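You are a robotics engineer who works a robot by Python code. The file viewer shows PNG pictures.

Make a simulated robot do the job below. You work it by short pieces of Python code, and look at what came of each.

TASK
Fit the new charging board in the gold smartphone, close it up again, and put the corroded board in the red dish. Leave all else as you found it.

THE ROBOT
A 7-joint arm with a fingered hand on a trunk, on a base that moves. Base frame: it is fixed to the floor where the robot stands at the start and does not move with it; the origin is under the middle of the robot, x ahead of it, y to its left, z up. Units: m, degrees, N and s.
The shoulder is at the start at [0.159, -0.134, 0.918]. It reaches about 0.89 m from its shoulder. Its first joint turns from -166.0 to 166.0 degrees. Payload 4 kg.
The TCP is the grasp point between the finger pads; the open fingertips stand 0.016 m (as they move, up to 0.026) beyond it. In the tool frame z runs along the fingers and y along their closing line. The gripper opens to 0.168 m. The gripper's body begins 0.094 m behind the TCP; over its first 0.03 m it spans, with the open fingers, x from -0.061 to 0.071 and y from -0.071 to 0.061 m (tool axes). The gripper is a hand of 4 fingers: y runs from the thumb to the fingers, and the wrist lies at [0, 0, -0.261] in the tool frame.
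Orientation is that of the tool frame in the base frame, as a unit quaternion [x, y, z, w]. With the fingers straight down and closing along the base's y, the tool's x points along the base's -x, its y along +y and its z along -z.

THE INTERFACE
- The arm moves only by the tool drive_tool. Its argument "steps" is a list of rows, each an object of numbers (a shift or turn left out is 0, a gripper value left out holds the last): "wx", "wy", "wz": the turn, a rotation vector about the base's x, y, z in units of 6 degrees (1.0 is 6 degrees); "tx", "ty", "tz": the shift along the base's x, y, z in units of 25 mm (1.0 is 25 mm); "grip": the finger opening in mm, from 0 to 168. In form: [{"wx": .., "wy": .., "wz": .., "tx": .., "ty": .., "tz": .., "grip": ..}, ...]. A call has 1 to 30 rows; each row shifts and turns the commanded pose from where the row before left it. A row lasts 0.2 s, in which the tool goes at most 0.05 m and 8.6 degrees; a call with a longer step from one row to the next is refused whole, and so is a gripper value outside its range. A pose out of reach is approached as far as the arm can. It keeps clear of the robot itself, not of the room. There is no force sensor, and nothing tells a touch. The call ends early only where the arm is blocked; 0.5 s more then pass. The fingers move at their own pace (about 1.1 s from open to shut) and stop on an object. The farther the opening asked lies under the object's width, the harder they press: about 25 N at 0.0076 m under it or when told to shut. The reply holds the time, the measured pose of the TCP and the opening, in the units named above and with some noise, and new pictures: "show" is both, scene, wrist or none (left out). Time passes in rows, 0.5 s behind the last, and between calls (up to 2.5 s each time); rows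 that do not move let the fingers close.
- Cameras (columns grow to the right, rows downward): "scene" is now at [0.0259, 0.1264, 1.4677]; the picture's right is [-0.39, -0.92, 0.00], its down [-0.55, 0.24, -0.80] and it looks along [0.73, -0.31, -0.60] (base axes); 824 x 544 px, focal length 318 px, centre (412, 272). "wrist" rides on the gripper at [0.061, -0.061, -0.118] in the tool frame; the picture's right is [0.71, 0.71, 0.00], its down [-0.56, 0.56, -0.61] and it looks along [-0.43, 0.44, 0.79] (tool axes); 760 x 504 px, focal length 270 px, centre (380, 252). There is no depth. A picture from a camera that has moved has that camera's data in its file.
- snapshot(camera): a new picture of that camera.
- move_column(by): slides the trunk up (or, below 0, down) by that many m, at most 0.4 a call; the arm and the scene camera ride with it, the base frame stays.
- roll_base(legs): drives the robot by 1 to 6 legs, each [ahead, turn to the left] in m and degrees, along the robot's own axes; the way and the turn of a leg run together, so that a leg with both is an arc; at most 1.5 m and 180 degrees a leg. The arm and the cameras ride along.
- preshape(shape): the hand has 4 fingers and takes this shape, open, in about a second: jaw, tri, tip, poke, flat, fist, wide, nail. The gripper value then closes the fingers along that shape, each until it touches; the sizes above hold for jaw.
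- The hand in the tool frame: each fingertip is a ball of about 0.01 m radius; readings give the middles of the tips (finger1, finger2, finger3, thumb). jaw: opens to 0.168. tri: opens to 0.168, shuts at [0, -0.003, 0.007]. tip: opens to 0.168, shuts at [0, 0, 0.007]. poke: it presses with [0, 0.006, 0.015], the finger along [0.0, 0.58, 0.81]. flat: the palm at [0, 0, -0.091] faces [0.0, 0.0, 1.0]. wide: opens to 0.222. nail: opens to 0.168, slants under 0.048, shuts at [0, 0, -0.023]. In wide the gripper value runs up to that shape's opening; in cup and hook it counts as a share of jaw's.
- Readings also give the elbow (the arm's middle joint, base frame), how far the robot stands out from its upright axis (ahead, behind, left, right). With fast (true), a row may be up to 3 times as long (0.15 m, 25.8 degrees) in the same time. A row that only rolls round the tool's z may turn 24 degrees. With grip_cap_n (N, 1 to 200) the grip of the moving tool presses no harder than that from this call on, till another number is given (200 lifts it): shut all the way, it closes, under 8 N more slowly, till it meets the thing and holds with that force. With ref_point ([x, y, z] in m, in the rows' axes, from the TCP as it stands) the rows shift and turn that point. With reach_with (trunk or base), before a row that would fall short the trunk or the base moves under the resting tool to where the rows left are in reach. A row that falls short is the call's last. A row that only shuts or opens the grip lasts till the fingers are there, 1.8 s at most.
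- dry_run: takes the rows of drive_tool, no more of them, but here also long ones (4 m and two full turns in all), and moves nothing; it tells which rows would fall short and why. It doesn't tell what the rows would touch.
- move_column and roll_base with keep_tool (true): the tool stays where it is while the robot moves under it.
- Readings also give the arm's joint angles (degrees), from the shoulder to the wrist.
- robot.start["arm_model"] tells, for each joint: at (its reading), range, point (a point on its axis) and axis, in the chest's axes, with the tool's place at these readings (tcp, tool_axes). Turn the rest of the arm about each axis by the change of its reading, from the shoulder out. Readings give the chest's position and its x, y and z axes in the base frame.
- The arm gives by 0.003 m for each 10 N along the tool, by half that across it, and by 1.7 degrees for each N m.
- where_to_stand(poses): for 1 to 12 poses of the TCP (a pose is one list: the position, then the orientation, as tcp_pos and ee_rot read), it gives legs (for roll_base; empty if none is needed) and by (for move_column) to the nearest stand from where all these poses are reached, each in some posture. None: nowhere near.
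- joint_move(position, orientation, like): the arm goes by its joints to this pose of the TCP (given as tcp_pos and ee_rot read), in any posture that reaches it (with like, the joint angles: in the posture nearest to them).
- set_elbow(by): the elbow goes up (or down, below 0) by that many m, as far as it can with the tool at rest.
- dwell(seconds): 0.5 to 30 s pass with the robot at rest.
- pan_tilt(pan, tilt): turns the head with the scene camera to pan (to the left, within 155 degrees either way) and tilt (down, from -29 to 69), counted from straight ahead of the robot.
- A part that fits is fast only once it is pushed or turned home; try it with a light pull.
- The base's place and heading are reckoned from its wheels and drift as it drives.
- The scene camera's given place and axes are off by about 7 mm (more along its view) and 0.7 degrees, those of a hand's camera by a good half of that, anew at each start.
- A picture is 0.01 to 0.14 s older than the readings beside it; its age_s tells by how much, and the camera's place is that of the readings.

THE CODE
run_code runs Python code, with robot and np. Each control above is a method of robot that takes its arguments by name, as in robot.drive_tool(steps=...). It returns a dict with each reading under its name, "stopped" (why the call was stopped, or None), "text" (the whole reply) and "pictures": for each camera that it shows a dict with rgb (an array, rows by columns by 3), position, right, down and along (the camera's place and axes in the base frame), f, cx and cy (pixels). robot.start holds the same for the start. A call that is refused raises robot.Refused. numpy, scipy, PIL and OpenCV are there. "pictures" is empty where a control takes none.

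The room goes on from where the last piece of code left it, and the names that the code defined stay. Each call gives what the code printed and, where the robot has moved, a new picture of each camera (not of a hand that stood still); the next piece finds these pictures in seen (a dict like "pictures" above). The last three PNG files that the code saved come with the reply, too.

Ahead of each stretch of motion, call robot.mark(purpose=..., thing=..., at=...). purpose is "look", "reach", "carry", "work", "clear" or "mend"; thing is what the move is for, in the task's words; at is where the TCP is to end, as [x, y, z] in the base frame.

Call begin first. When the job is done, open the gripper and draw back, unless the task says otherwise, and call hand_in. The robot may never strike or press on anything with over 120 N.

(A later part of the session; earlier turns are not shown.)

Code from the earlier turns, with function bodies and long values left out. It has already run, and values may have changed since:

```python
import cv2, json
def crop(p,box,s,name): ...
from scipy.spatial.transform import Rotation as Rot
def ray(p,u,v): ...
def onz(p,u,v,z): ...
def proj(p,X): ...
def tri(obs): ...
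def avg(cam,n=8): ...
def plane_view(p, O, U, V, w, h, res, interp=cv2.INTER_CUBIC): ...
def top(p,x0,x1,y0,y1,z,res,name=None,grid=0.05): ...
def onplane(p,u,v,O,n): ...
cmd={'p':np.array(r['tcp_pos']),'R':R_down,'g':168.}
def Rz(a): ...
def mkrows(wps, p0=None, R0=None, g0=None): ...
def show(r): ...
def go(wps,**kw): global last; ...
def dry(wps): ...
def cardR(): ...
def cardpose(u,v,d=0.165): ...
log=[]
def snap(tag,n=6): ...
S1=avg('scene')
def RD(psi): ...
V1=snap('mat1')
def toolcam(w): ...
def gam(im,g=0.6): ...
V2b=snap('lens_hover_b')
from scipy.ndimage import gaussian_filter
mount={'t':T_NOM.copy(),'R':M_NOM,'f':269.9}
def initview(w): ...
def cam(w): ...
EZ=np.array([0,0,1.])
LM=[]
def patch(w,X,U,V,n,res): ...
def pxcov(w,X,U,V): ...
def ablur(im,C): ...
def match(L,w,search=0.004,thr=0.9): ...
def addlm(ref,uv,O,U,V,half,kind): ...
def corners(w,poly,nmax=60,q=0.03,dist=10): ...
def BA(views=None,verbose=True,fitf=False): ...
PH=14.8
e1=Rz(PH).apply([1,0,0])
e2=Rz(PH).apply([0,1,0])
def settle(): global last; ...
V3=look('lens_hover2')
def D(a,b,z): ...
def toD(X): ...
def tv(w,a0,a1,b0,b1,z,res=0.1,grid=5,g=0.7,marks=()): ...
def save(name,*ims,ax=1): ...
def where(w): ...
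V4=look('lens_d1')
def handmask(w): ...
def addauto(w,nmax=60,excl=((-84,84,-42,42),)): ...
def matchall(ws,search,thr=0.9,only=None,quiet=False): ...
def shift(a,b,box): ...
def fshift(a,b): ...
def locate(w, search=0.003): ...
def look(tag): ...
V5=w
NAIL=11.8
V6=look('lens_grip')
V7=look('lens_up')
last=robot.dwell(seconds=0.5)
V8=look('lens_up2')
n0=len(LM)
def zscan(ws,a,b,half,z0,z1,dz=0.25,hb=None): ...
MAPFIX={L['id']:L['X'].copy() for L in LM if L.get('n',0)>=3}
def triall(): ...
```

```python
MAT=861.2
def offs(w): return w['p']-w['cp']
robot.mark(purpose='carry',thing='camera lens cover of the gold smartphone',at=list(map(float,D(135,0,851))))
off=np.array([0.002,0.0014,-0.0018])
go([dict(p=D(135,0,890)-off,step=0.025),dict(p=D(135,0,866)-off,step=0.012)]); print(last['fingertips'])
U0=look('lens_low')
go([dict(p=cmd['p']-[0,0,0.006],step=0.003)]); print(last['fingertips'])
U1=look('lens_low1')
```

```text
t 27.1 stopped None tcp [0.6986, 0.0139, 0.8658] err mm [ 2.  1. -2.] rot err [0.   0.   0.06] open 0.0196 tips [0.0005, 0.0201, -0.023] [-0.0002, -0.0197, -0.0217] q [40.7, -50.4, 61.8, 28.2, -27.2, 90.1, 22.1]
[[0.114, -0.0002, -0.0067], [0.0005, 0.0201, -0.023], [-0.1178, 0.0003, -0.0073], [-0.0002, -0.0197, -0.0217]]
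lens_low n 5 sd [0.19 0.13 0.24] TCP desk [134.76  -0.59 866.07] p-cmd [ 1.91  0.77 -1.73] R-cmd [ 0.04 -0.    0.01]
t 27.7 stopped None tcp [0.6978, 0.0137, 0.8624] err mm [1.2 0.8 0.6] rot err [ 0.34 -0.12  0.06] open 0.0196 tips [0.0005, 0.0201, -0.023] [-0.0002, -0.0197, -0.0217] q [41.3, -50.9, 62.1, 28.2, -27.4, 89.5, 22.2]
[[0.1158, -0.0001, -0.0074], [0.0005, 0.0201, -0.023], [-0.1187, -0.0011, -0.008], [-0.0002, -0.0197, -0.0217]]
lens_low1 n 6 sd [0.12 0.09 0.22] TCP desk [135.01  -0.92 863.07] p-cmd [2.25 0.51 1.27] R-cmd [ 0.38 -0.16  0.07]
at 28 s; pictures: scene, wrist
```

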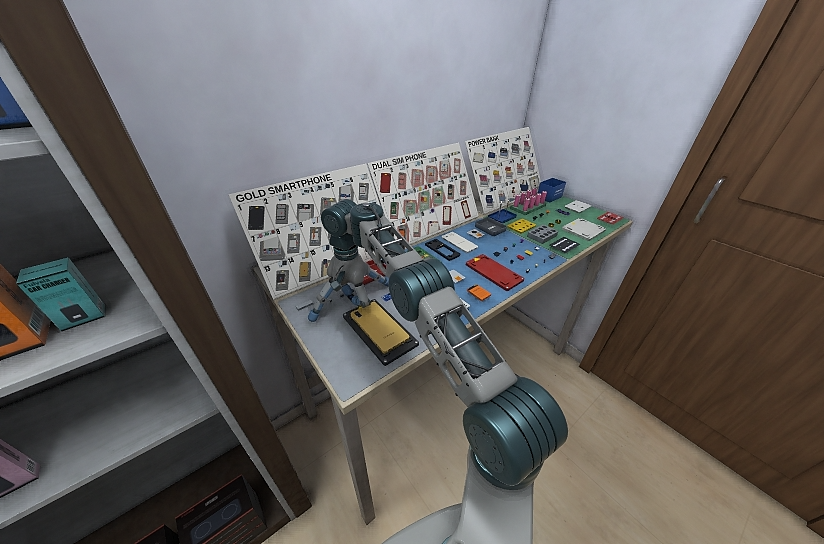

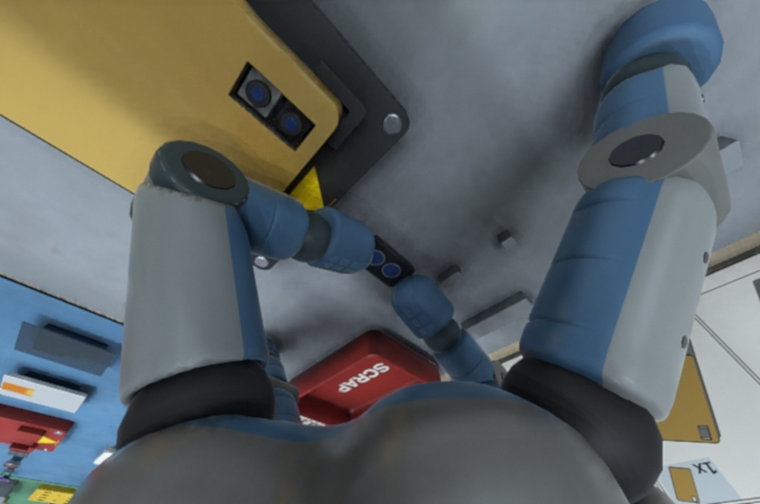

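```python
def RT(yaw,tilt=0,roll=0): return RD(PH+yaw)*Rot.from_euler('y',-tilt,degrees=True)*Rot.from_euler('x',roll,degrees=True)
def NP(a,b,z,R,nail=None): return D(a,b,z)-R.apply([0,0,-(NAIL if nail is None else nail)/1e3])
def nailpt(w,nail=None): return toD(w['p']+w['R'].apply([0,0,-(NAIL if nail is None else nail)/1e3]))
R6=RT(-90,6.5)
off=np.array([0.002,0.0008,-0.0018])
wps=[dict(p=cmd['p']+[0,0,0.022],step=0.011),dict(p=NP(140,125,893,R6)-off,R=R6,step=0.025),dict(p=NP(140,130,868,R6)-off,step=0.01)]
dry(wps)
robot.mark(purpose='carry',thing='camera lens cover of the gold smartphone',at=list(map(float,NP(140,130,863,R6))))
go(wps); print(last['fingertips'])
U2=look('lens_edge'); print(nailpt(U2))
crop(gam(U2['rgb']),(280,170,500,370),6,'a.png');
```

```text
every row is in reach
fingertips at the last pose, as now bent (base frame): [[0.641, 0.253, 0.85], [0.689, 0.148, 0.879], [0.701, 0.027, 0.877], [0.651, 0.138, 0.878]]
t 30.1 stopped None tcp [0.671, 0.1401, 0.8574] err mm [ 2.5  0.9 -0.7] rot err [-0.22  0.15 -0.16] open 0.0196 tips [0.0005, 0.0201, -0.023] [-0.0002, -0.0197, -0.0217] q [29.9, -53.2, 70.8, 12.8, -41.5, 100.0, 49.8]
[[0.1149, 0.0003, -0.0065], [0.0005, 0.0201, -0.023], [-0.1187, -0.0011, -0.008], [-0.0002, -0.0197, -0.0217]]
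lens_edge n 1 sd [0.44 0.47 0.36] TCP desk [139.38 128.7  857.66] p-cmd [ 1.4   0.67 -0.41] R-cmd [-0.24  0.11 -0.2 ]
[139.4218 130.0752 869.3835]
at 30 s; pictures: scene, wrist, a.png
```

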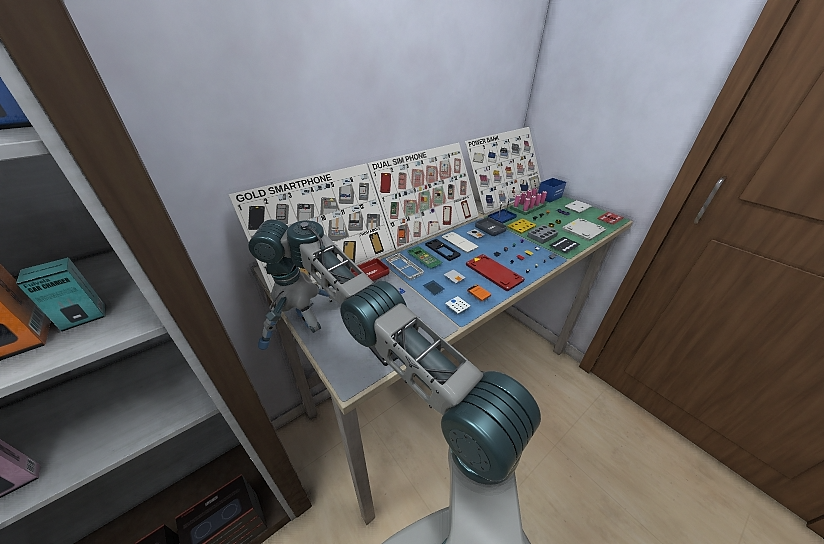

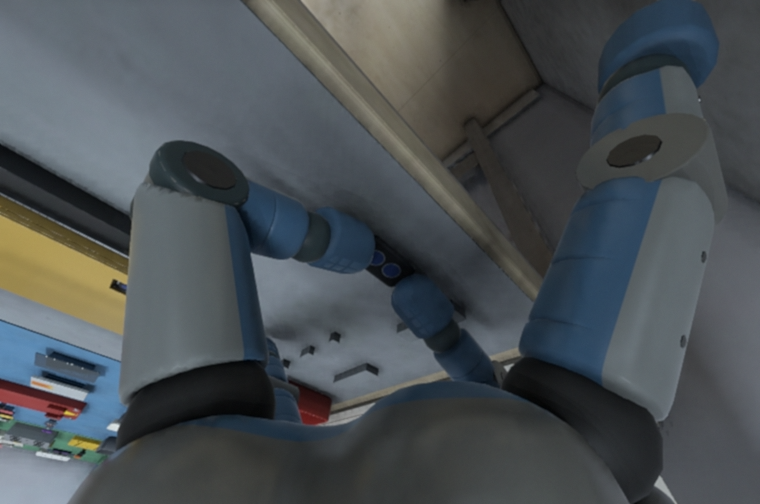

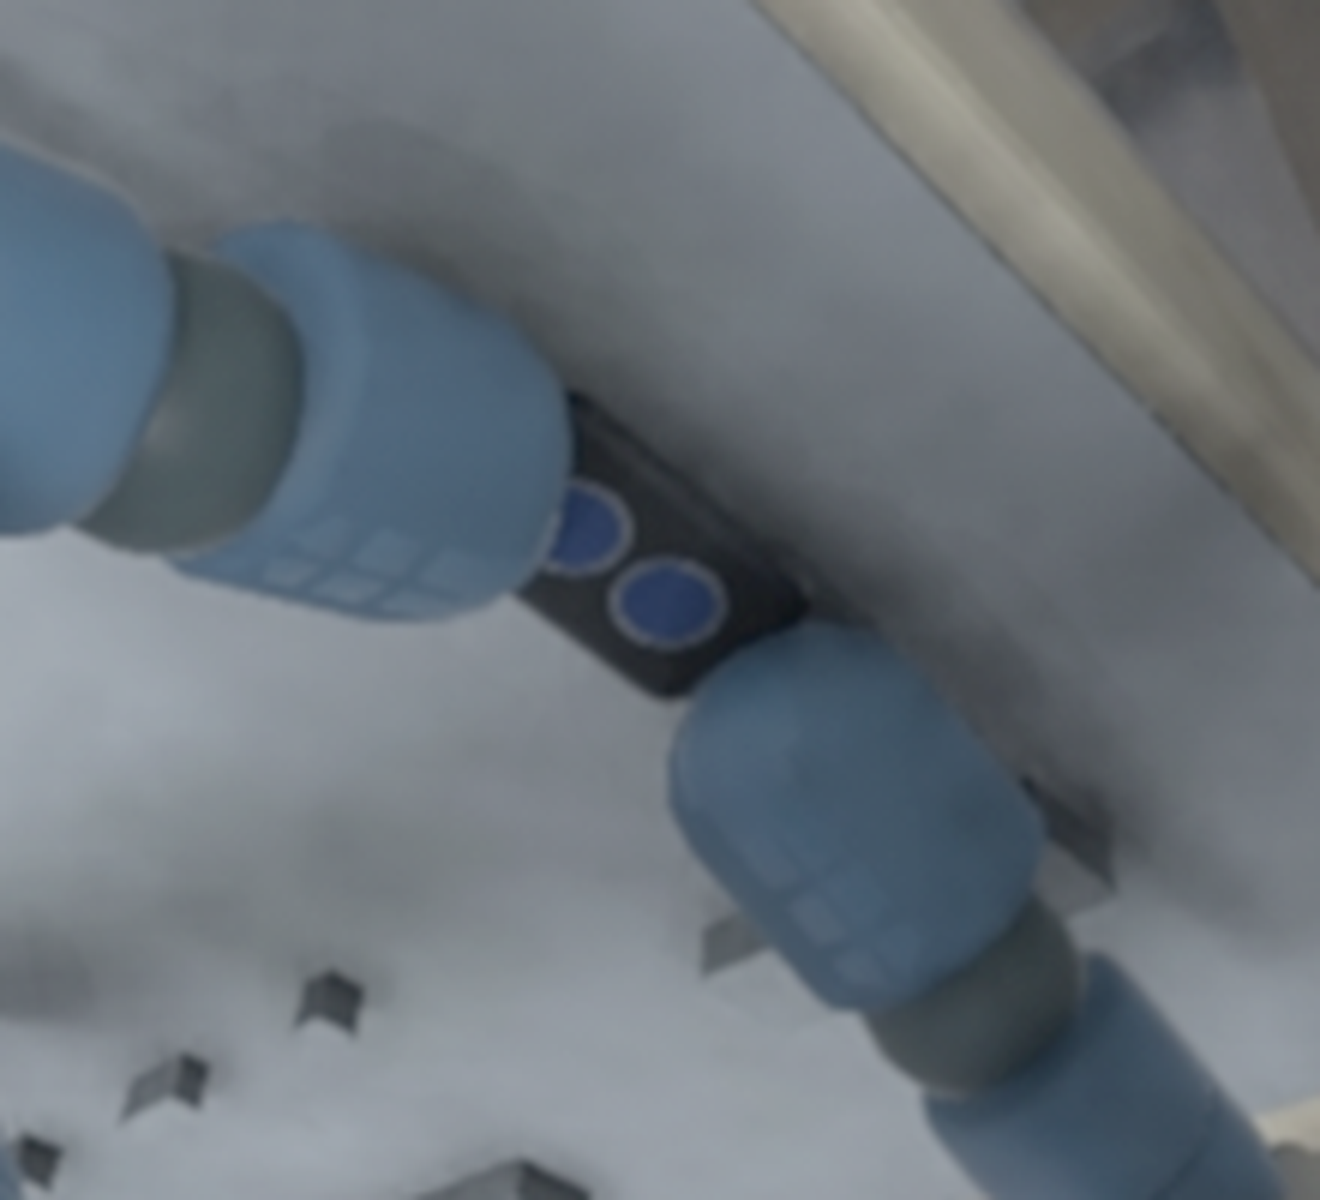

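```python
go([dict(p=cmd['p']-[0,0,0.0058],step=0.003)]); print(last['fingertips'])
U3=look('lens_set'); print(nailpt(U3), fshift(U2,U3), shift(U2,U3,(378,250,404,280)))
crop(gam(U3['rgb']),(280,170,500,370),6,'a.png');
```

```text
t 30.7 stopped None tcp [0.6707, 0.1395, 0.8506] err mm [ 2.2  0.3 -1.7] rot err [-0.29  0.05 -0.32] open 0.0197 tips [0.0005, 0.0201, -0.023] [0.0003, -0.0186, -0.0232] q [30.2, -53.5, 71.8, 12.0, -41.9, 99.9, 50.3]
[[0.1149, 0.0003, -0.0065], [0.0005, 0.0201, -0.023], [-0.1187, -0.0011, -0.008], [0.0003, -0.0186, -0.0232]]
lens_set n 1 sd [0.44 0.47 0.36] TCP desk [139.22 127.83 851.97] p-cmd [ 1.46 -0.2  -0.3 ] R-cmd [-0.25  0.11 -0.26]
[139.2646 129.2123 863.6928] ((array([-0.03,  0.3 ]), 0.92), (array([-0.1 ,  0.55]), 0.75), (array([ 0.02, -0.01]), 0.99)) (array([-0.04,  0.5 ]), 0.97)
at 31 s; pictures: scene, wrist, a.png
```

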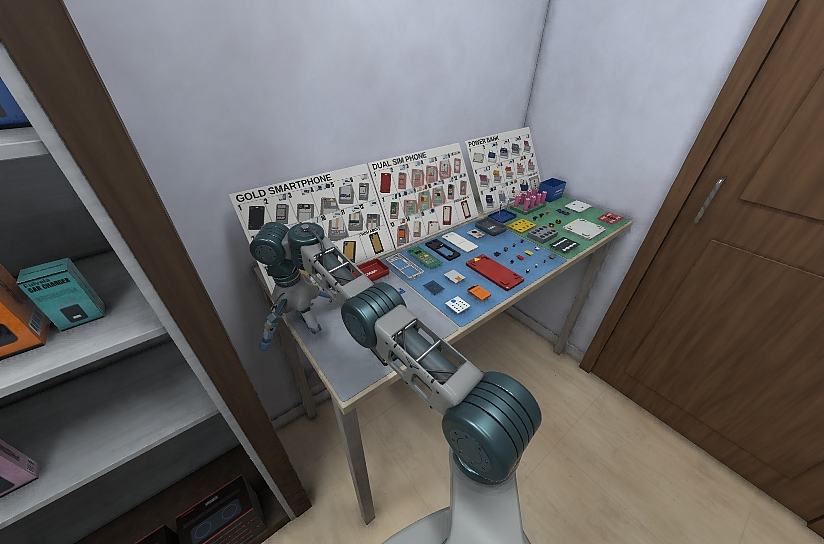

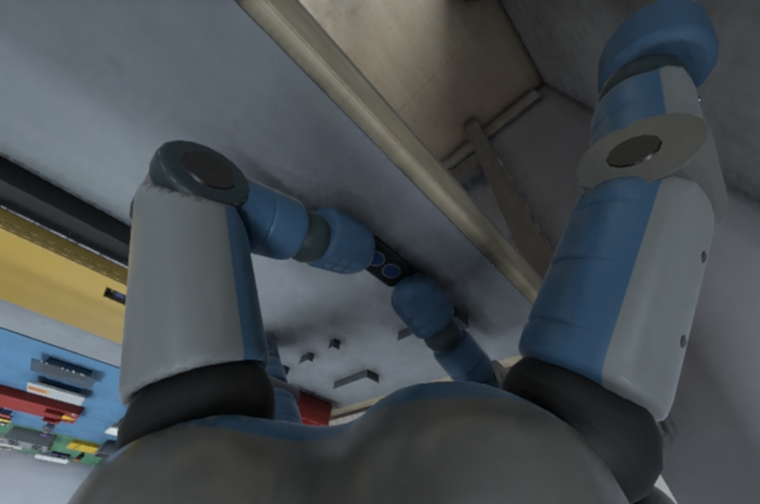

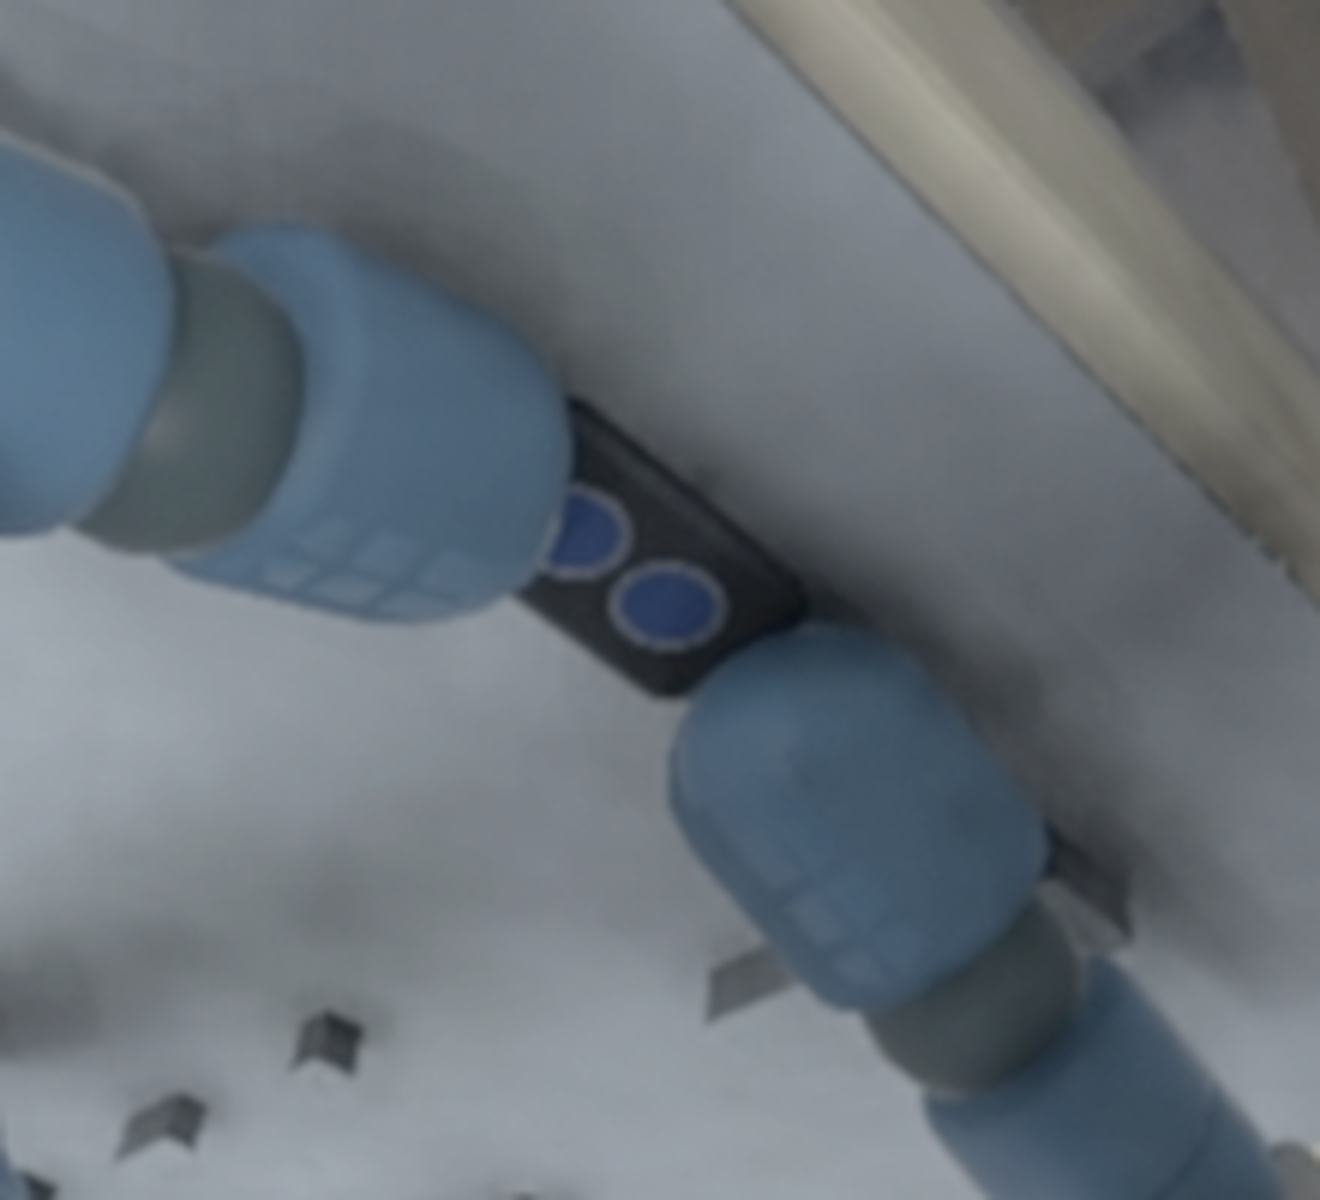

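```python
PL={'lens':dict(cp=cmd['p'].copy(),R=cmd['R'],view=U3)}
robot.mark(purpose='clear',thing='camera lens cover of the gold smartphone',at=list(map(float,cmd['p']+[0,0,0.04])))
go([dict(g=32),dict(p=cmd['p']+[0,0,0.006]),dict(p=cmd['p']+[0,0,0.045],step=0.02)]); print(last['fingertips'])
U4=look('lens_left')
def sideview(w,b,a0,a1,z0,z1,res=0.06):
    im=gam(plane_view(cam(w),D(a1,b,z1),-e1,-EZ,(a1-a0)/1e3,(z1-z0)/1e3,res/1e3),0.6).copy()
    for z in range(int(z0)+1,int(z1),2): r_=int((z1-z)/res); cv2.line(im,(0,r_),(10,r_),(255,0,0),1); cv2.putText(im,str(z),(12,r_+4),0,0.4,(255,0,0),1)
    return im
save('a.png',sideview(U3,38.0,-20,60,866,890),sideview(V5,38.0,-20,60,866,890),sideview(U4,38.0,-20,60,866,890),ax=0)
crop(gam(U4['rgb']),(280,120,500,320),6,'b.png');
```

```text
t 32.6 stopped None tcp [0.6702, 0.1411, 0.8944] err mm [ 1.7  1.9 -2.9] rot err [-0.15  0.24 -0.16] open 0.0317 tips [-0.0004, 0.026, -0.023] [-0.0001, -0.0263, -0.0229] q [26.9, -50.2, 63.3, 19.2, -37.4, 100.8, 45.6]
[[0.124, 0.0001, -0.0115], [-0.0004, 0.026, -0.023], [-0.1237, 0.0001, -0.0123], [-0.0001, -0.0263, -0.0229]]
lens_left n 2 sd [0.43 0.26 0.31] TCP desk [139.85 130.5  895.17] p-cmd [ 1.39  2.54 -2.11] R-cmd [-0.11  0.18 -0.16]
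at 33 s; pictures: scene, wrist, a.png, b.png
```

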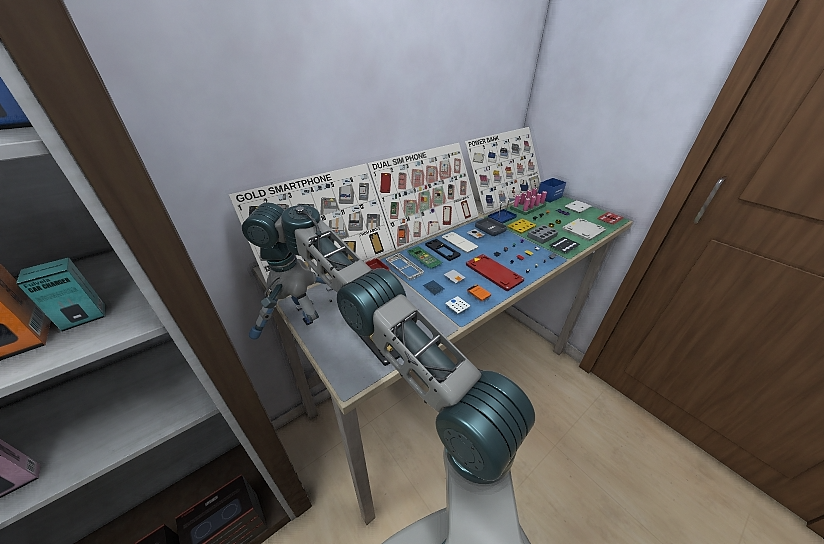

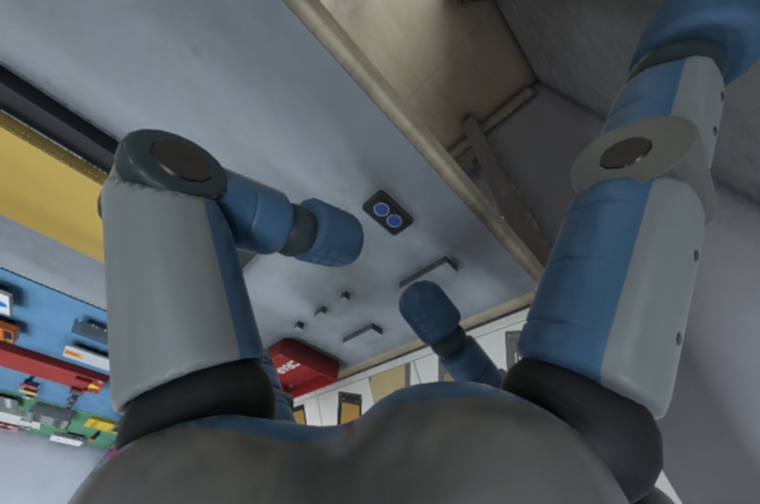

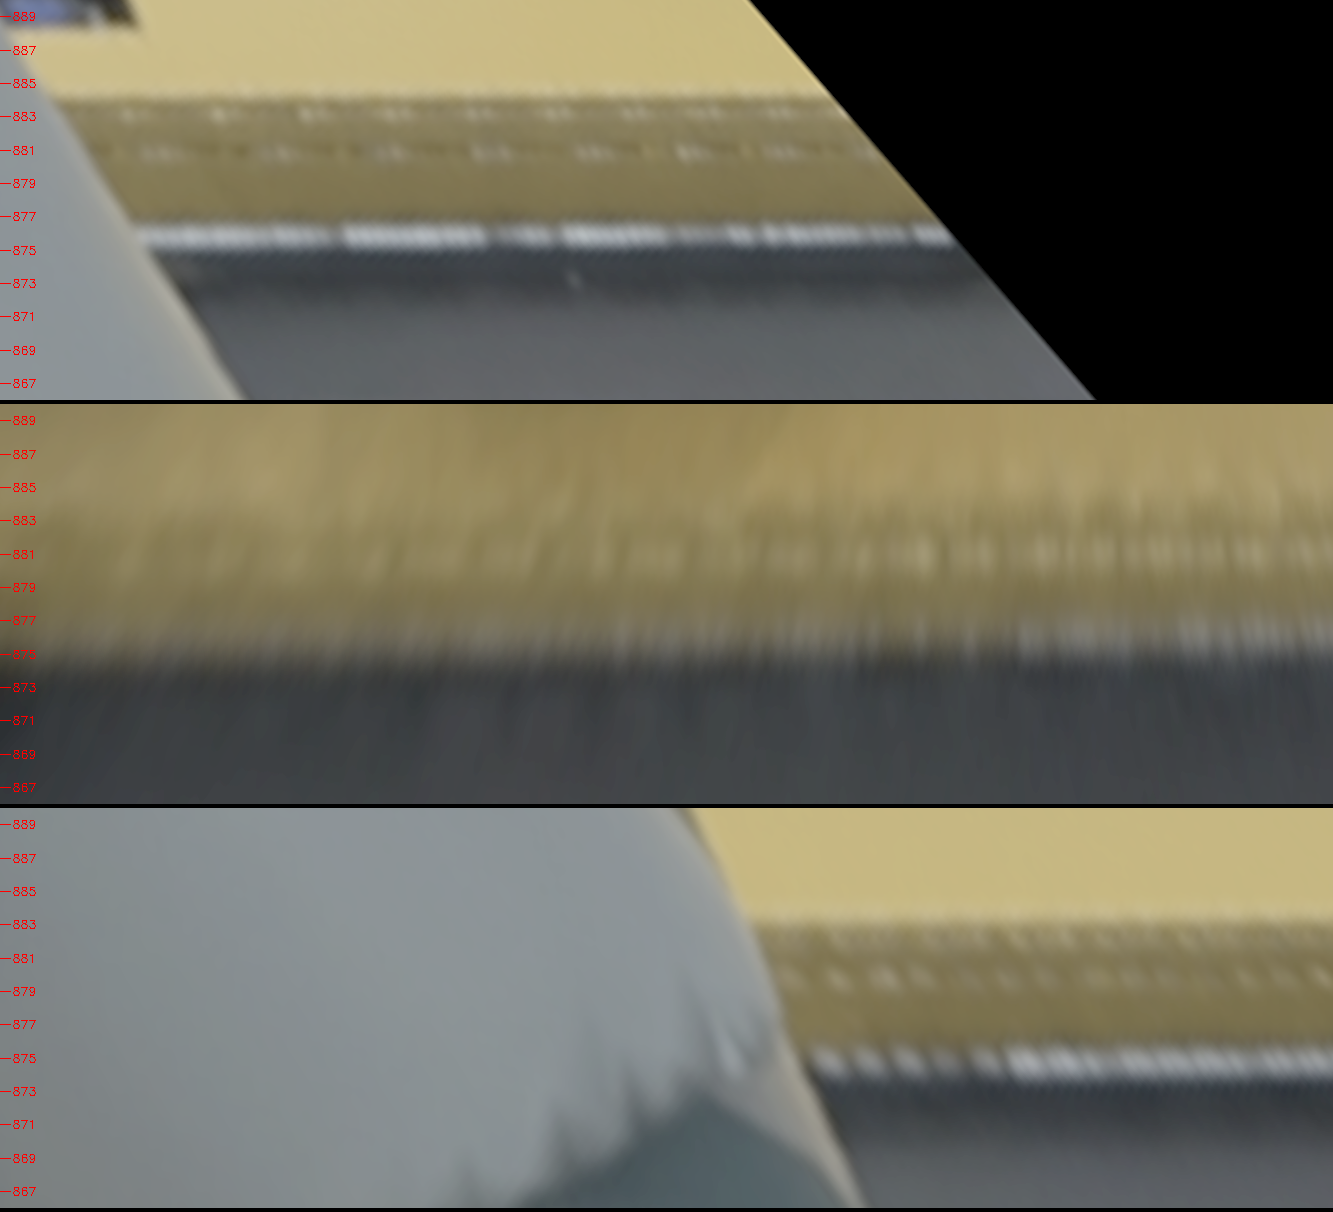

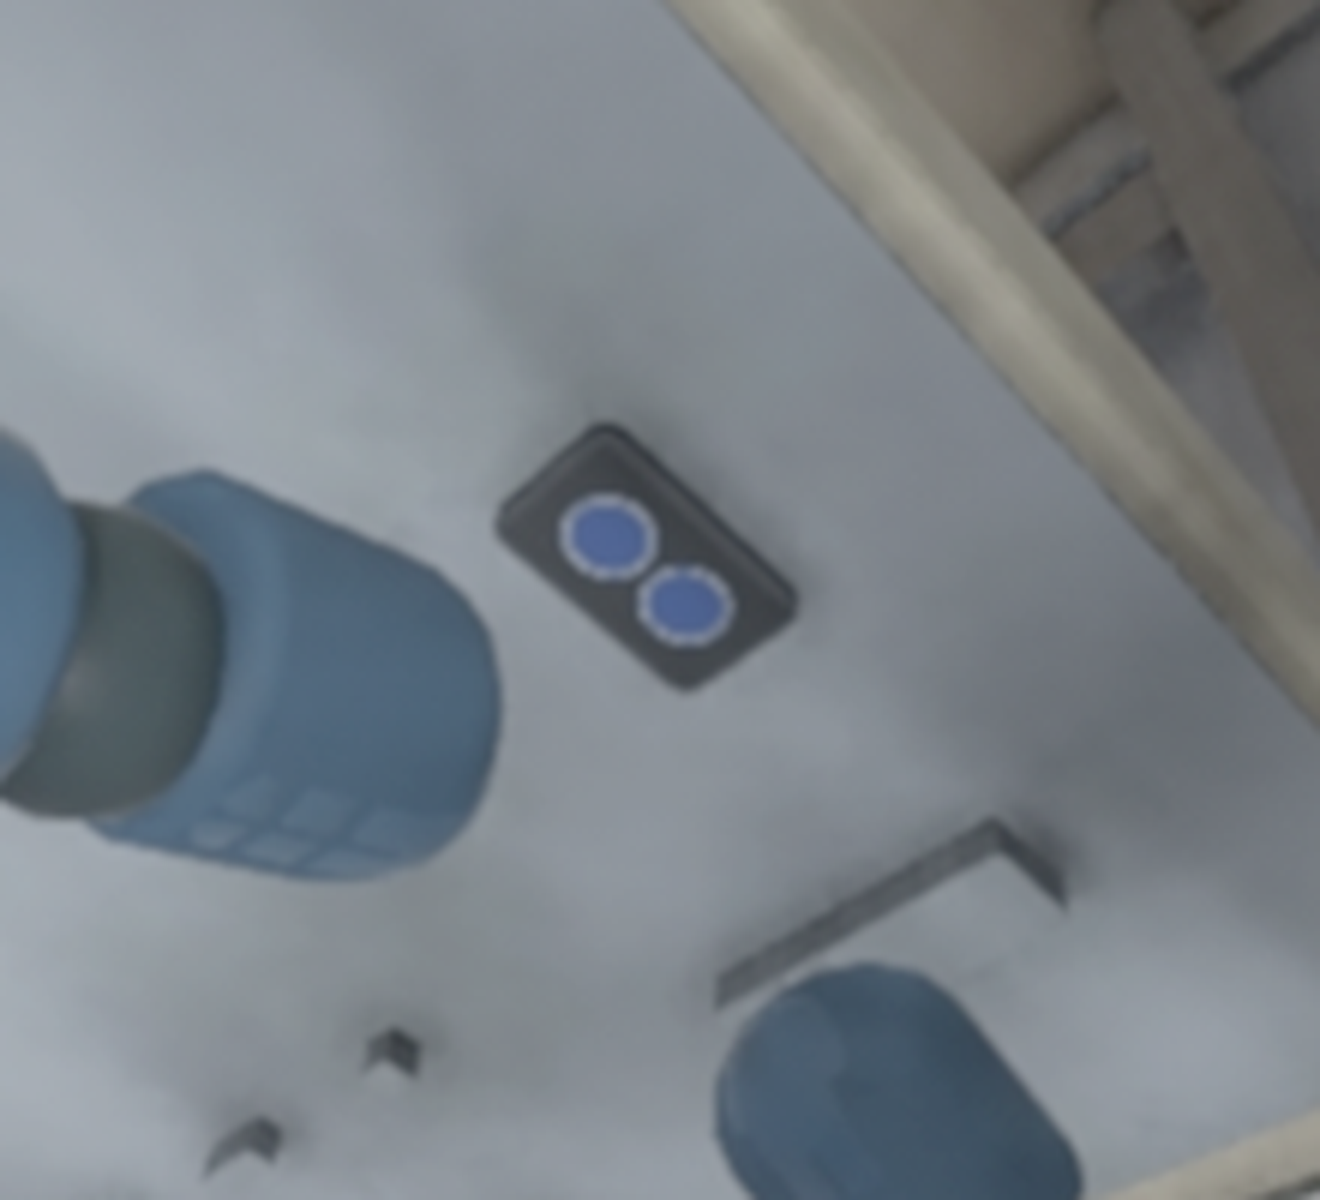

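```python
PL['lens']['after']=U4
R0_=RT(0)
off=np.array([0.002,0.0012,-0.0018])
robot.mark(purpose='reach',thing='back cover of the gold smartphone',at=list(map(float,D(0,0,885))))
wps=[dict(p=D(100,90,925)-off,R=RT(-65,4),g=64),dict(p=D(0,0,915)-off,R=R0_)]
dry(wps); go(wps); print(last['fingertips'])
B0=look('back_hover')
```

```text
every row is in reach
fingertips at the last pose, as now bent (base frame): [[0.448, -0.052, 0.927], [0.561, 0.005, 0.938], [0.688, 0.012, 0.928], [0.575, -0.045, 0.938]]
t 35.6 stopped None tcp [0.5681, -0.0204, 0.9161] err mm [ 2.   1.  -0.7] rot err [ 0.26 -0.2   0.02] open 0.064 tips [0.0001, 0.0423, -0.0023] [-0.0003, -0.0423, -0.0034] q [66.9, -74.5, 49.3, 40.6, -73.2, 89.7, -24.1]
[[0.124, 0.0001, -0.0115], [0.0001, 0.0423, -0.0023], [-0.1237, 0.0001, -0.0123], [-0.0003, -0.0423, -0.0034]]
back_hover n 9 sd [0.27 0.31 0.32] TCP desk [ -0.2   -0.17 916.05] p-cmd [ 1.85  0.99 -0.75] R-cmd [ 0.22 -0.2   0.02]
at 36 s; pictures: scene, wrist
```

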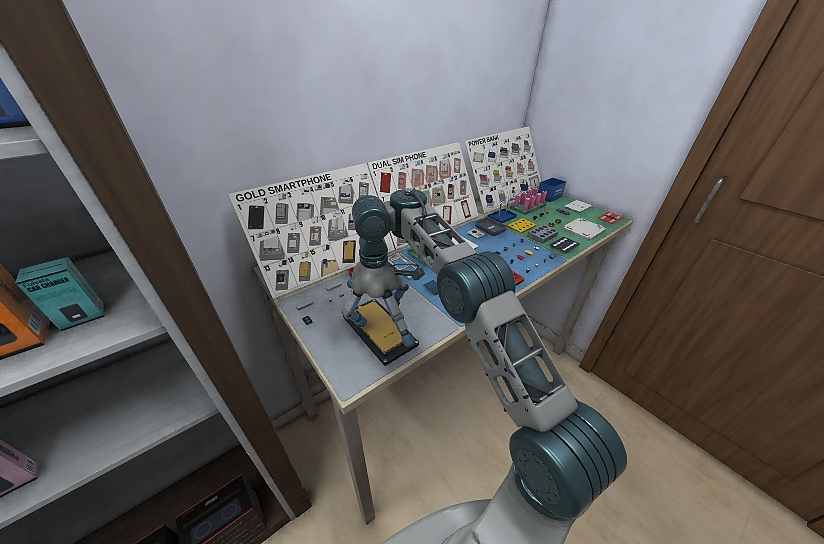

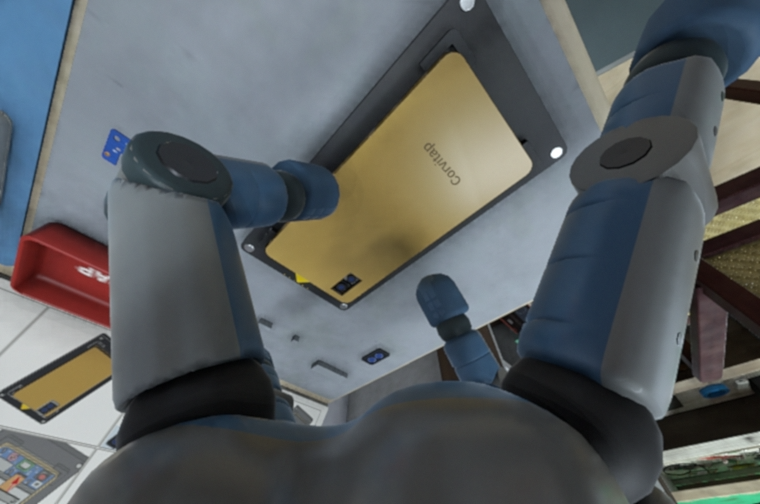

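```python
from scipy.optimize._numdiff import approx_derivative,group_columns
import scipy.sparse as sp, scipy.sparse.linalg as spl
def BAF(views=None,verbose=3):
    views=views or log
    cnt={}
    for w in views:
        for i in w['obs']: cnt[i]=cnt.get(i,0)+1
    ids=[i for i in cnt if cnt[i]>=2 or i in MAPFIX]; ix={i:k for k,i in enumerate(ids)}
    O=np.array([(a,ix[i],*uv) for a,w in enumerate(views) for i,uv in w['obs'].items() if i in ix]); va=O[:,0].astype(int); li=O[:,1].astype(int); UV=O[:,2:]
    nv=len(views); R0=Rot.concatenate([w['R'] for w in views]); R1=Rot.concatenate([w['R1'] for w in views]); R2=Rot.concatenate([w['R2'] for w in views])
    p1=np.array([w['p1'] for w in views]); p2=np.array([w['p2'] for w in views])
    X0=np.array([MAPFIX.get(i,LM[i]['X0']) for i in ids]); sx=np.array([0.0003 if i in MAPFIX else 0.015 for i in ids])[:,None]
    x0=np.r_[np.array([np.r_[w['p']*1e3,0,0,0] for w in views]).ravel(),np.array([LM[i]['X'] for i in ids]).ravel()*1e3]
    t,Rm,f=mount['t'],mount['R'],mount['f']
    def un(x): v=x[:6*nv].reshape(-1,6); return v[:,:3]/1e3,Rot.from_rotvec(v[:,3:]/200)*R0,x[6*nv:].reshape(-1,3)/1e3
    def fun(x):
        p,R,X=un(x); Y=Rm.inv().apply(R[va].inv().apply(X[li]-p[va])-t)
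        e=(np.stack([380+f*Y[:,0]/Y[:,2],252+f*Y[:,1]/Y[:,2]],1)-UV)/0.25
        n=np.linalg.norm(e,axis=1,keepdims=True)+1e-9; e=e*np.sqrt(np.log1p(n**2/2)*2)/n
        pr=np.hstack([(p-p1)/0.001,(p-p2)/0.001,(R*R1.inv()).as_rotvec(degrees=True)/0.13,(R*R2.inv()).as_rotvec(degrees=True)/0.13])
        return np.r_[e.ravel(),pr.ravel(),((X-X0)/sx).ravel()]
    no=len(O); rr=[];cc=[]
    for d in range(2):
        for k in range(6): rr.append(2*np.arange(no)+d); cc.append(6*va+k)
        for k in range(3): rr.append(2*np.arange(no)+d); cc.append(6*nv+3*li+k)
    for d in range(12):
        for k in range(6): rr.append(2*no+12*np.arange(nv)+d); cc.append(6*np.arange(nv)+k)
    rr.append(2*no+12*nv+np.arange(3*len(ids))); cc.append(6*nv+np.arange(3*len(ids)))
    rr=np.concatenate(rr); cc=np.concatenate(cc); S=sp.csr_matrix((np.ones(len(rr),int),(rr,cc)))
    gr=np.r_[np.tile(np.arange(6),nv),6+np.tile(np.arange(3),len(ids))]; x=x0.copy(); lam=1e-4; r_=fun(x)
    for it in range(30):
        J=approx_derivative(fun,x,method='2-point',abs_step=1e-4,sparsity=(S,gr),f0=r_); H=(J.T@J).tocsc()
        for k in range(8):
            dx=-spl.spsolve(H+lam*sp.eye(len(x)),J.T@r_); r2=fun(x+dx)
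            if r2@r2<r_@r_: break
            lam*=10
        gain=r_@r_-r2@r2
        if gain>0: x=x+dx; r_=r2; lam=max(lam/10,1e-6)
        if gain<1e-2: break
    p,R,X=un(x)
    for a,w in enumerate(views): w['p']=p[a]; w['R']=R[a]
    Hd=H.tocsr()
    for i in ids:
        LM[i]['X']=X[ix[i]]; k=6*nv+3*ix[i]; sd=1/np.sqrt(np.linalg.eigvalsh(Hd[k:k+3,k:k+3].toarray())[0]); LM[i]['sd']=sd; LM[i]['n']=max(cnt[i],2) if sd<1.0 else 0
    lu=spl.splu(H)
    for a in range(max(0,nv-verbose),nv):
        w=views[a]; E=np.zeros((len(x),3)); E[6*a:6*a+3]=np.eye(3); sd=np.sqrt(np.diag(lu.solve(E)[6*a:6*a+3]))
        e=np.array([proj(cam(w),LM[i]['X'])[0]-uv for i,uv in w['obs'].items() if i in ix]).reshape(-1,2)
        print(' BA',w['tag'],len(e),'px %.2f'%np.median(np.linalg.norm(e,axis=1)),'sd',sd.round(2),'TCP',toD(w['p']).round(2),'p-cmd',np.round((w['p']-w['cp'])*1e3,2),'R-cmd',np.round((w['R']*w['cR'].inv()).as_rotvec(degrees=True),2))
EXCL=[(-84,84,-42,42),(115,165,110,150)]
def grow(w,n=40,views=None):
    n0=len(LM); addauto(w,n,EXCL); matchall(views or log[-14:]+log[:6],0.004,only=LM[n0:])
for L in LM:
    if L['kind']=='logo': L['alive']=False
for uv,k in [((467.5,4.5),None),((556.5,153.5),'bNL2')]:
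    if k: addlm(B0,uv,[0,0,0.8718],-e2,-e1,0.005,k); matchall(log,0.004,only=LM[-1:])
for w in (U0,U2,U4,B0): grow(w)
BAF(); matchall([U0,U1,U2,U3,U4,B0],0.002); BAF(verbose=6)
save('a.png',tv(B0,-115,105,-60,60,883.4,0.2,10),tv(V7,-115,105,-60,60,883.4,0.2,10))
```

```text
BA lens_set 18 px 0.21 sd [0.38 0.36 0.3 ] TCP [139.76 128.79 851.79] p-cmd [ 1.73  0.86 -0.49] R-cmd [-0.23  0.11 -0.22]
 BA lens_left 24 px 0.21 sd [0.29 0.22 0.25] TCP [138.8  130.52 895.57] p-cmd [ 0.37  2.29 -1.71] R-cmd [-0.07  0.07 -0.06]
 BA back_hover 36 px 0.06 sd [0.23 0.23 0.29] TCP [ -0.2   -0.53 916.04] p-cmd [ 1.94  0.64 -0.76] R-cmd [ 0.26 -0.17  0.08]
 BA lens_low 28 px 0.08 sd [0.1  0.09 0.13] TCP [134.99  -0.98 865.62] p-cmd [ 2.25  0.45 -2.18] R-cmd [-0.05  0.03  0.08]
 BA lens_low1 26 px 0.15 sd [0.1  0.08 0.13] TCP [135.06  -0.92 862.77] p-cmd [2.29 0.53 0.97] R-cmd [ 0.28 -0.11  0.07]
 BA lens_edge 19 px 0.10 sd [0.22 0.24 0.27] TCP [140.33 129.59 856.93] p-cmd [ 2.08  1.78 -1.14] R-cmd [-0.24  0.13 -0.13]
 BA lens_set 17 px 0.18 sd [0.37 0.33 0.3 ] TCP [139.89 128.76 851.55] p-cmd [ 1.87  0.87 -0.72] R-cmd [-0.23  0.12 -0.21]
 BA lens_left 32 px 0.18 sd [0.26 0.2  0.24] TCP [138.8  130.57 895.6 ] p-cmd [ 0.36  2.34 -1.68] R-cmd [-0.06  0.06 -0.06]
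 BA back_hover 39 px 0.07 sd [0.22 0.23 0.29] TCP [ -0.24  -0.55 915.96] p-cmd [ 1.91  0.61 -0.84] R-cmd [ 0.25 -0.19  0.08]
at 36 s; pictures: a.png
```

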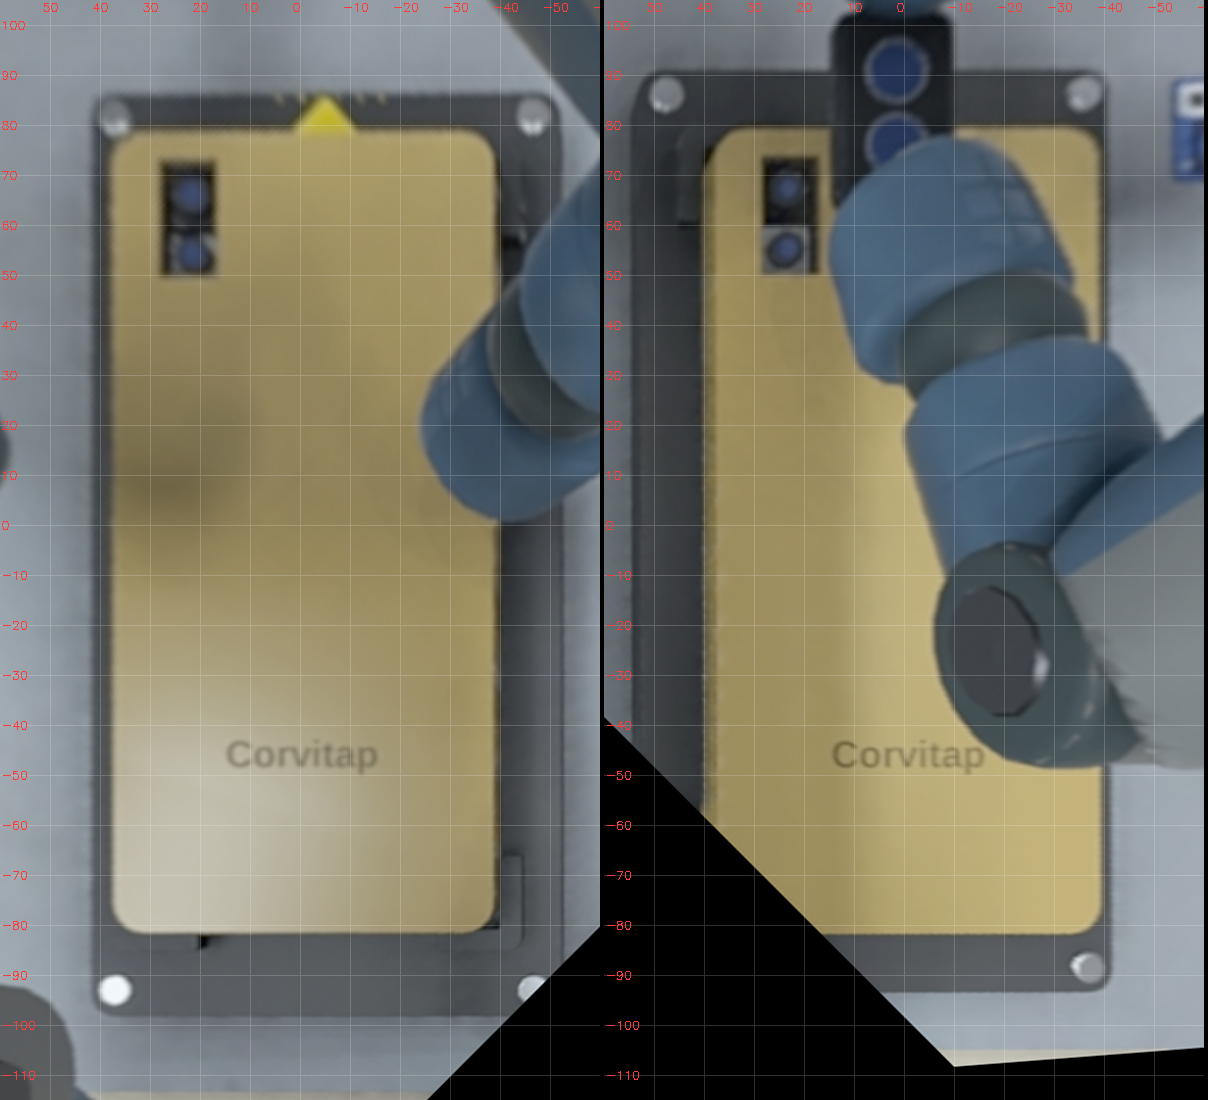

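```python
def look(tag,ba=False):
    settle(); w=snap(tag); initview(w); locate(w)
    if ba or w['nl']<14: grow(w); BAF(verbose=1)
    e=(w['R']*w['cR'].inv()).as_rotvec(degrees=True)
    print(tag,'n',w['nl'],'sd',np.round(w['sd'],2),'TCP desk',np.round(toD(w['p']),2),'nail',np.round(nailpt(w),2),'p-cmd',np.round((w['p']-w['cp'])*1e3,2),'R-cmd',np.round(e,2))
    return w
off=offs(B0); off[2]=-0.0016
go([dict(p=D(-1.2,-0.7,895)-off,g=61,step=0.012),dict(p=D(-1.2,-0.7,887)-off,step=0.005)]); print(last['fingertips'])
B1=look('back_low')
crop(gam(B1['rgb']),(230,110,530,380),4.5,'a.png');
```

```text
t 36.8 stopped None tcp [0.5659, -0.0199, 0.8859] err mm [ 0.7  1.9 -2.7] rot err [ 0.11  0.01 -0.1 ] open 0.0609 tips [0.0, 0.0384, -0.0068] [0.0, -0.0403, -0.0069] q [75.6, -84.1, 58.0, 32.0, -68.5, 89.8, -27.8]
[[0.1243, 0.0, -0.0126], [0.0, 0.0384, -0.0068], [-0.124, -0.0006, -0.0119], [0.0, -0.0403, -0.0069]]
 BA back_low 18 px 0.08 sd [0.26 0.24 0.28] TCP [ -2.28  -0.3  886.83] p-cmd [ 0.77  0.71 -1.77] R-cmd [ 0.17 -0.   -0.11]
back_low n 7 sd [0.26 0.22 0.26] TCP desk [ -2.28  -0.3  886.83] nail [ -2.29  -0.34 898.63] p-cmd [ 0.77  0.71 -1.77] R-cmd [ 0.17 -0.   -0.11]
at 37 s; pictures: scene, wrist, a.png
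```

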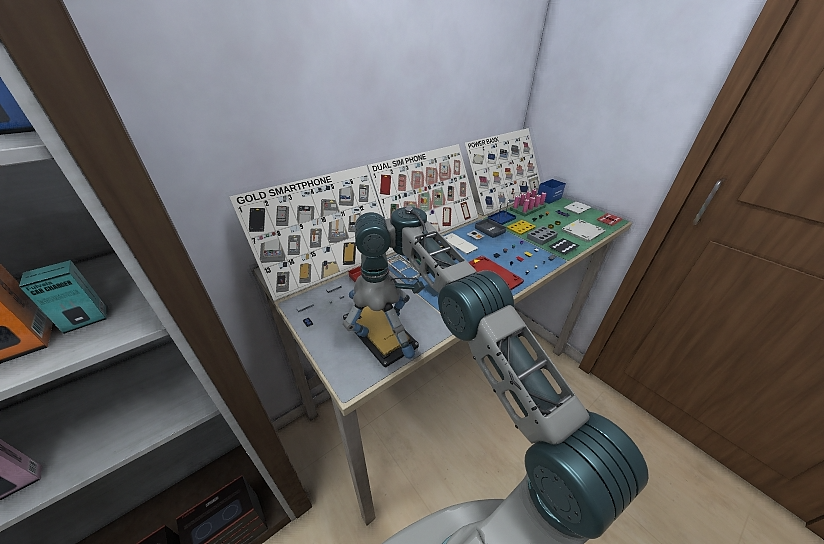

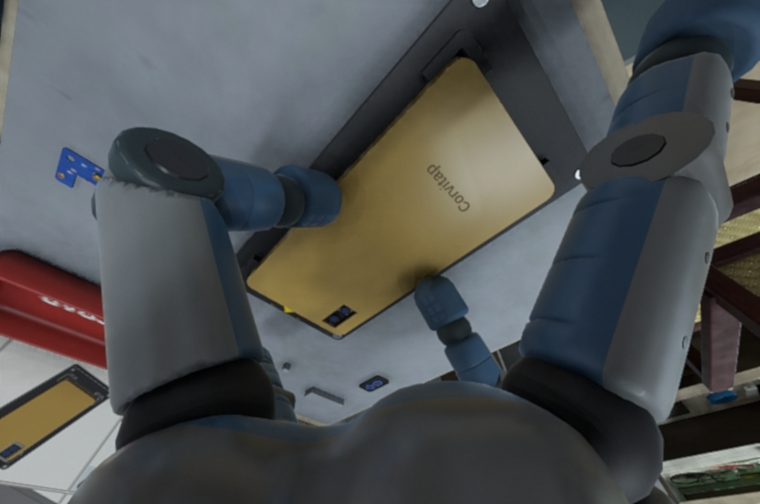

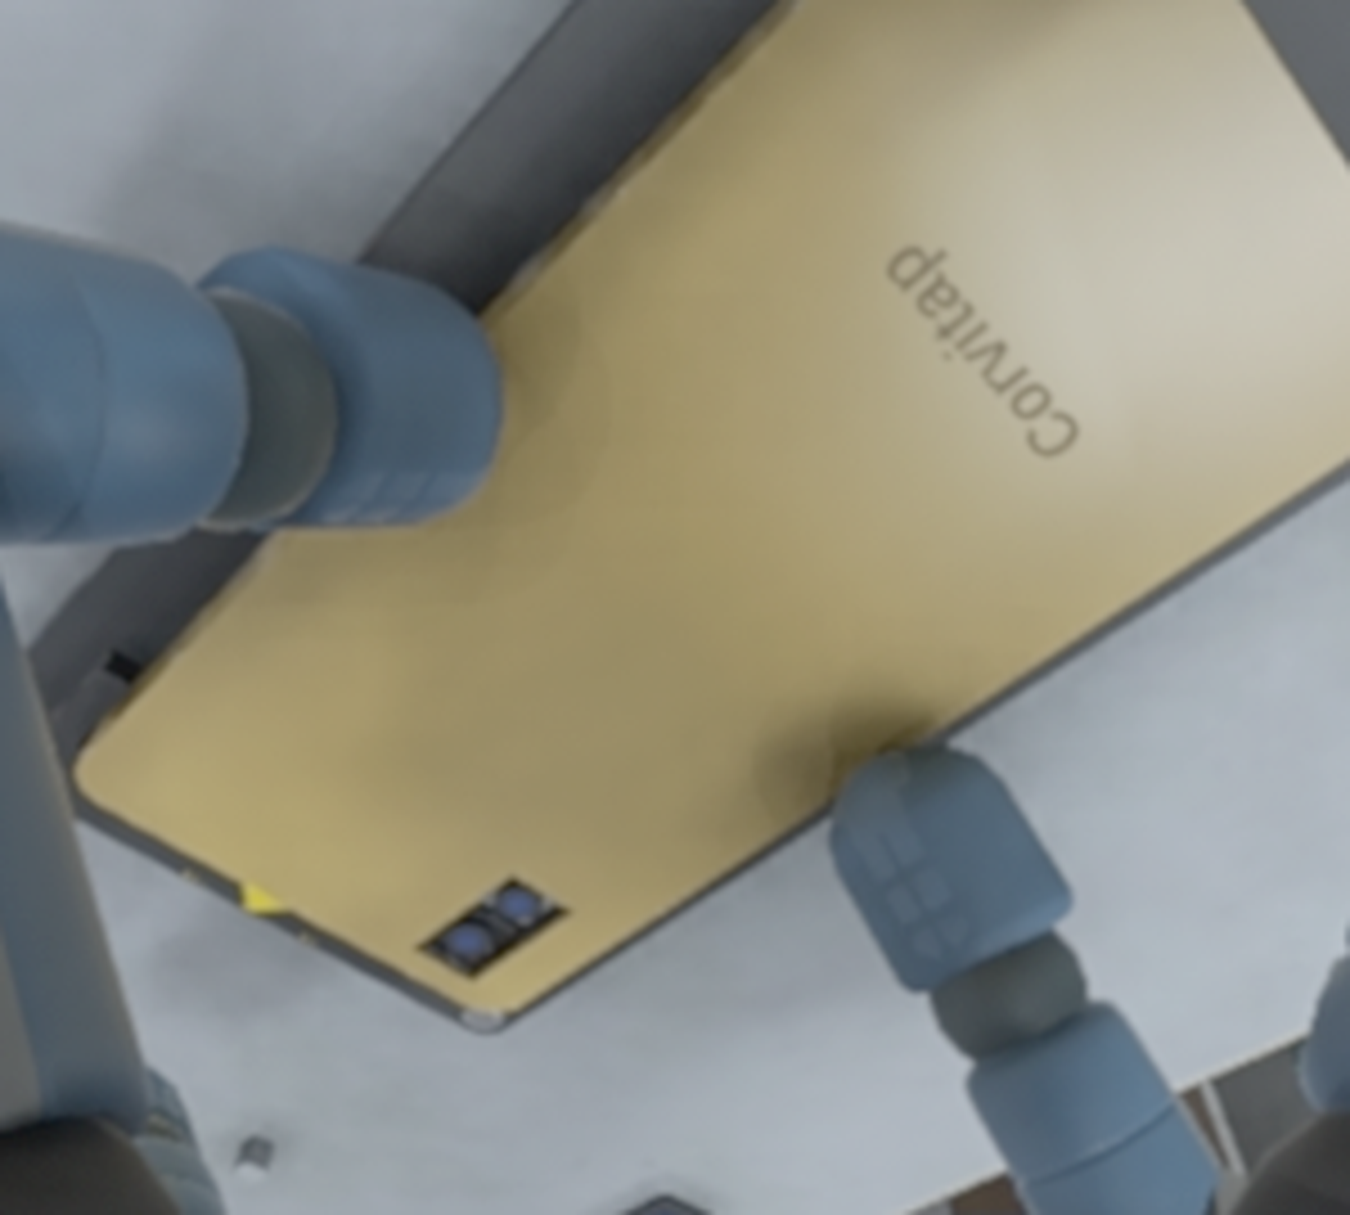

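```python
go([dict(p=cmd['p']+0.001*e1-0.0004*e2-[0,0,0.0031],n=2),dict(g=0)],grip_cap_n=7); print(last['fingertips'])
B2=look('back_grip')
crop(gam(B2['rgb']),(230,110,530,380),4.5,'a.png');
```

```text
t 37.9 stopped None tcp [0.5681, -0.0201, 0.8834] err mm [ 1.9  1.8 -2.1] rot err [ 0.13 -0.1  -0.1 ] open 0.0532 tips [-0.0007, 0.0348, -0.017] [0.0008, -0.0349, -0.0176] q [75.6, -84.0, 58.6, 31.3, -68.5, 89.8, -27.8]
[[0.1225, 0.0002, -0.0109], [-0.0007, 0.0348, -0.017], [-0.1221, 0.0002, -0.0112], [0.0008, -0.0349, -0.0176]]
 BA back_grip 25 px 0.09 sd [0.24 0.2  0.27] TCP [ -0.63  -1.15 884.08] p-cmd [ 1.51  0.45 -1.42] R-cmd [ 0.15 -0.03 -0.16]
back_grip n 12 sd [0.22 0.17 0.24] TCP desk [ -0.63  -1.15 884.08] nail [ -0.65  -1.18 895.88] p-cmd [ 1.51  0.45 -1.42] R-cmd [ 0.15 -0.03 -0.16]
at 39 s; pictures: scene, wrist, a.png
```

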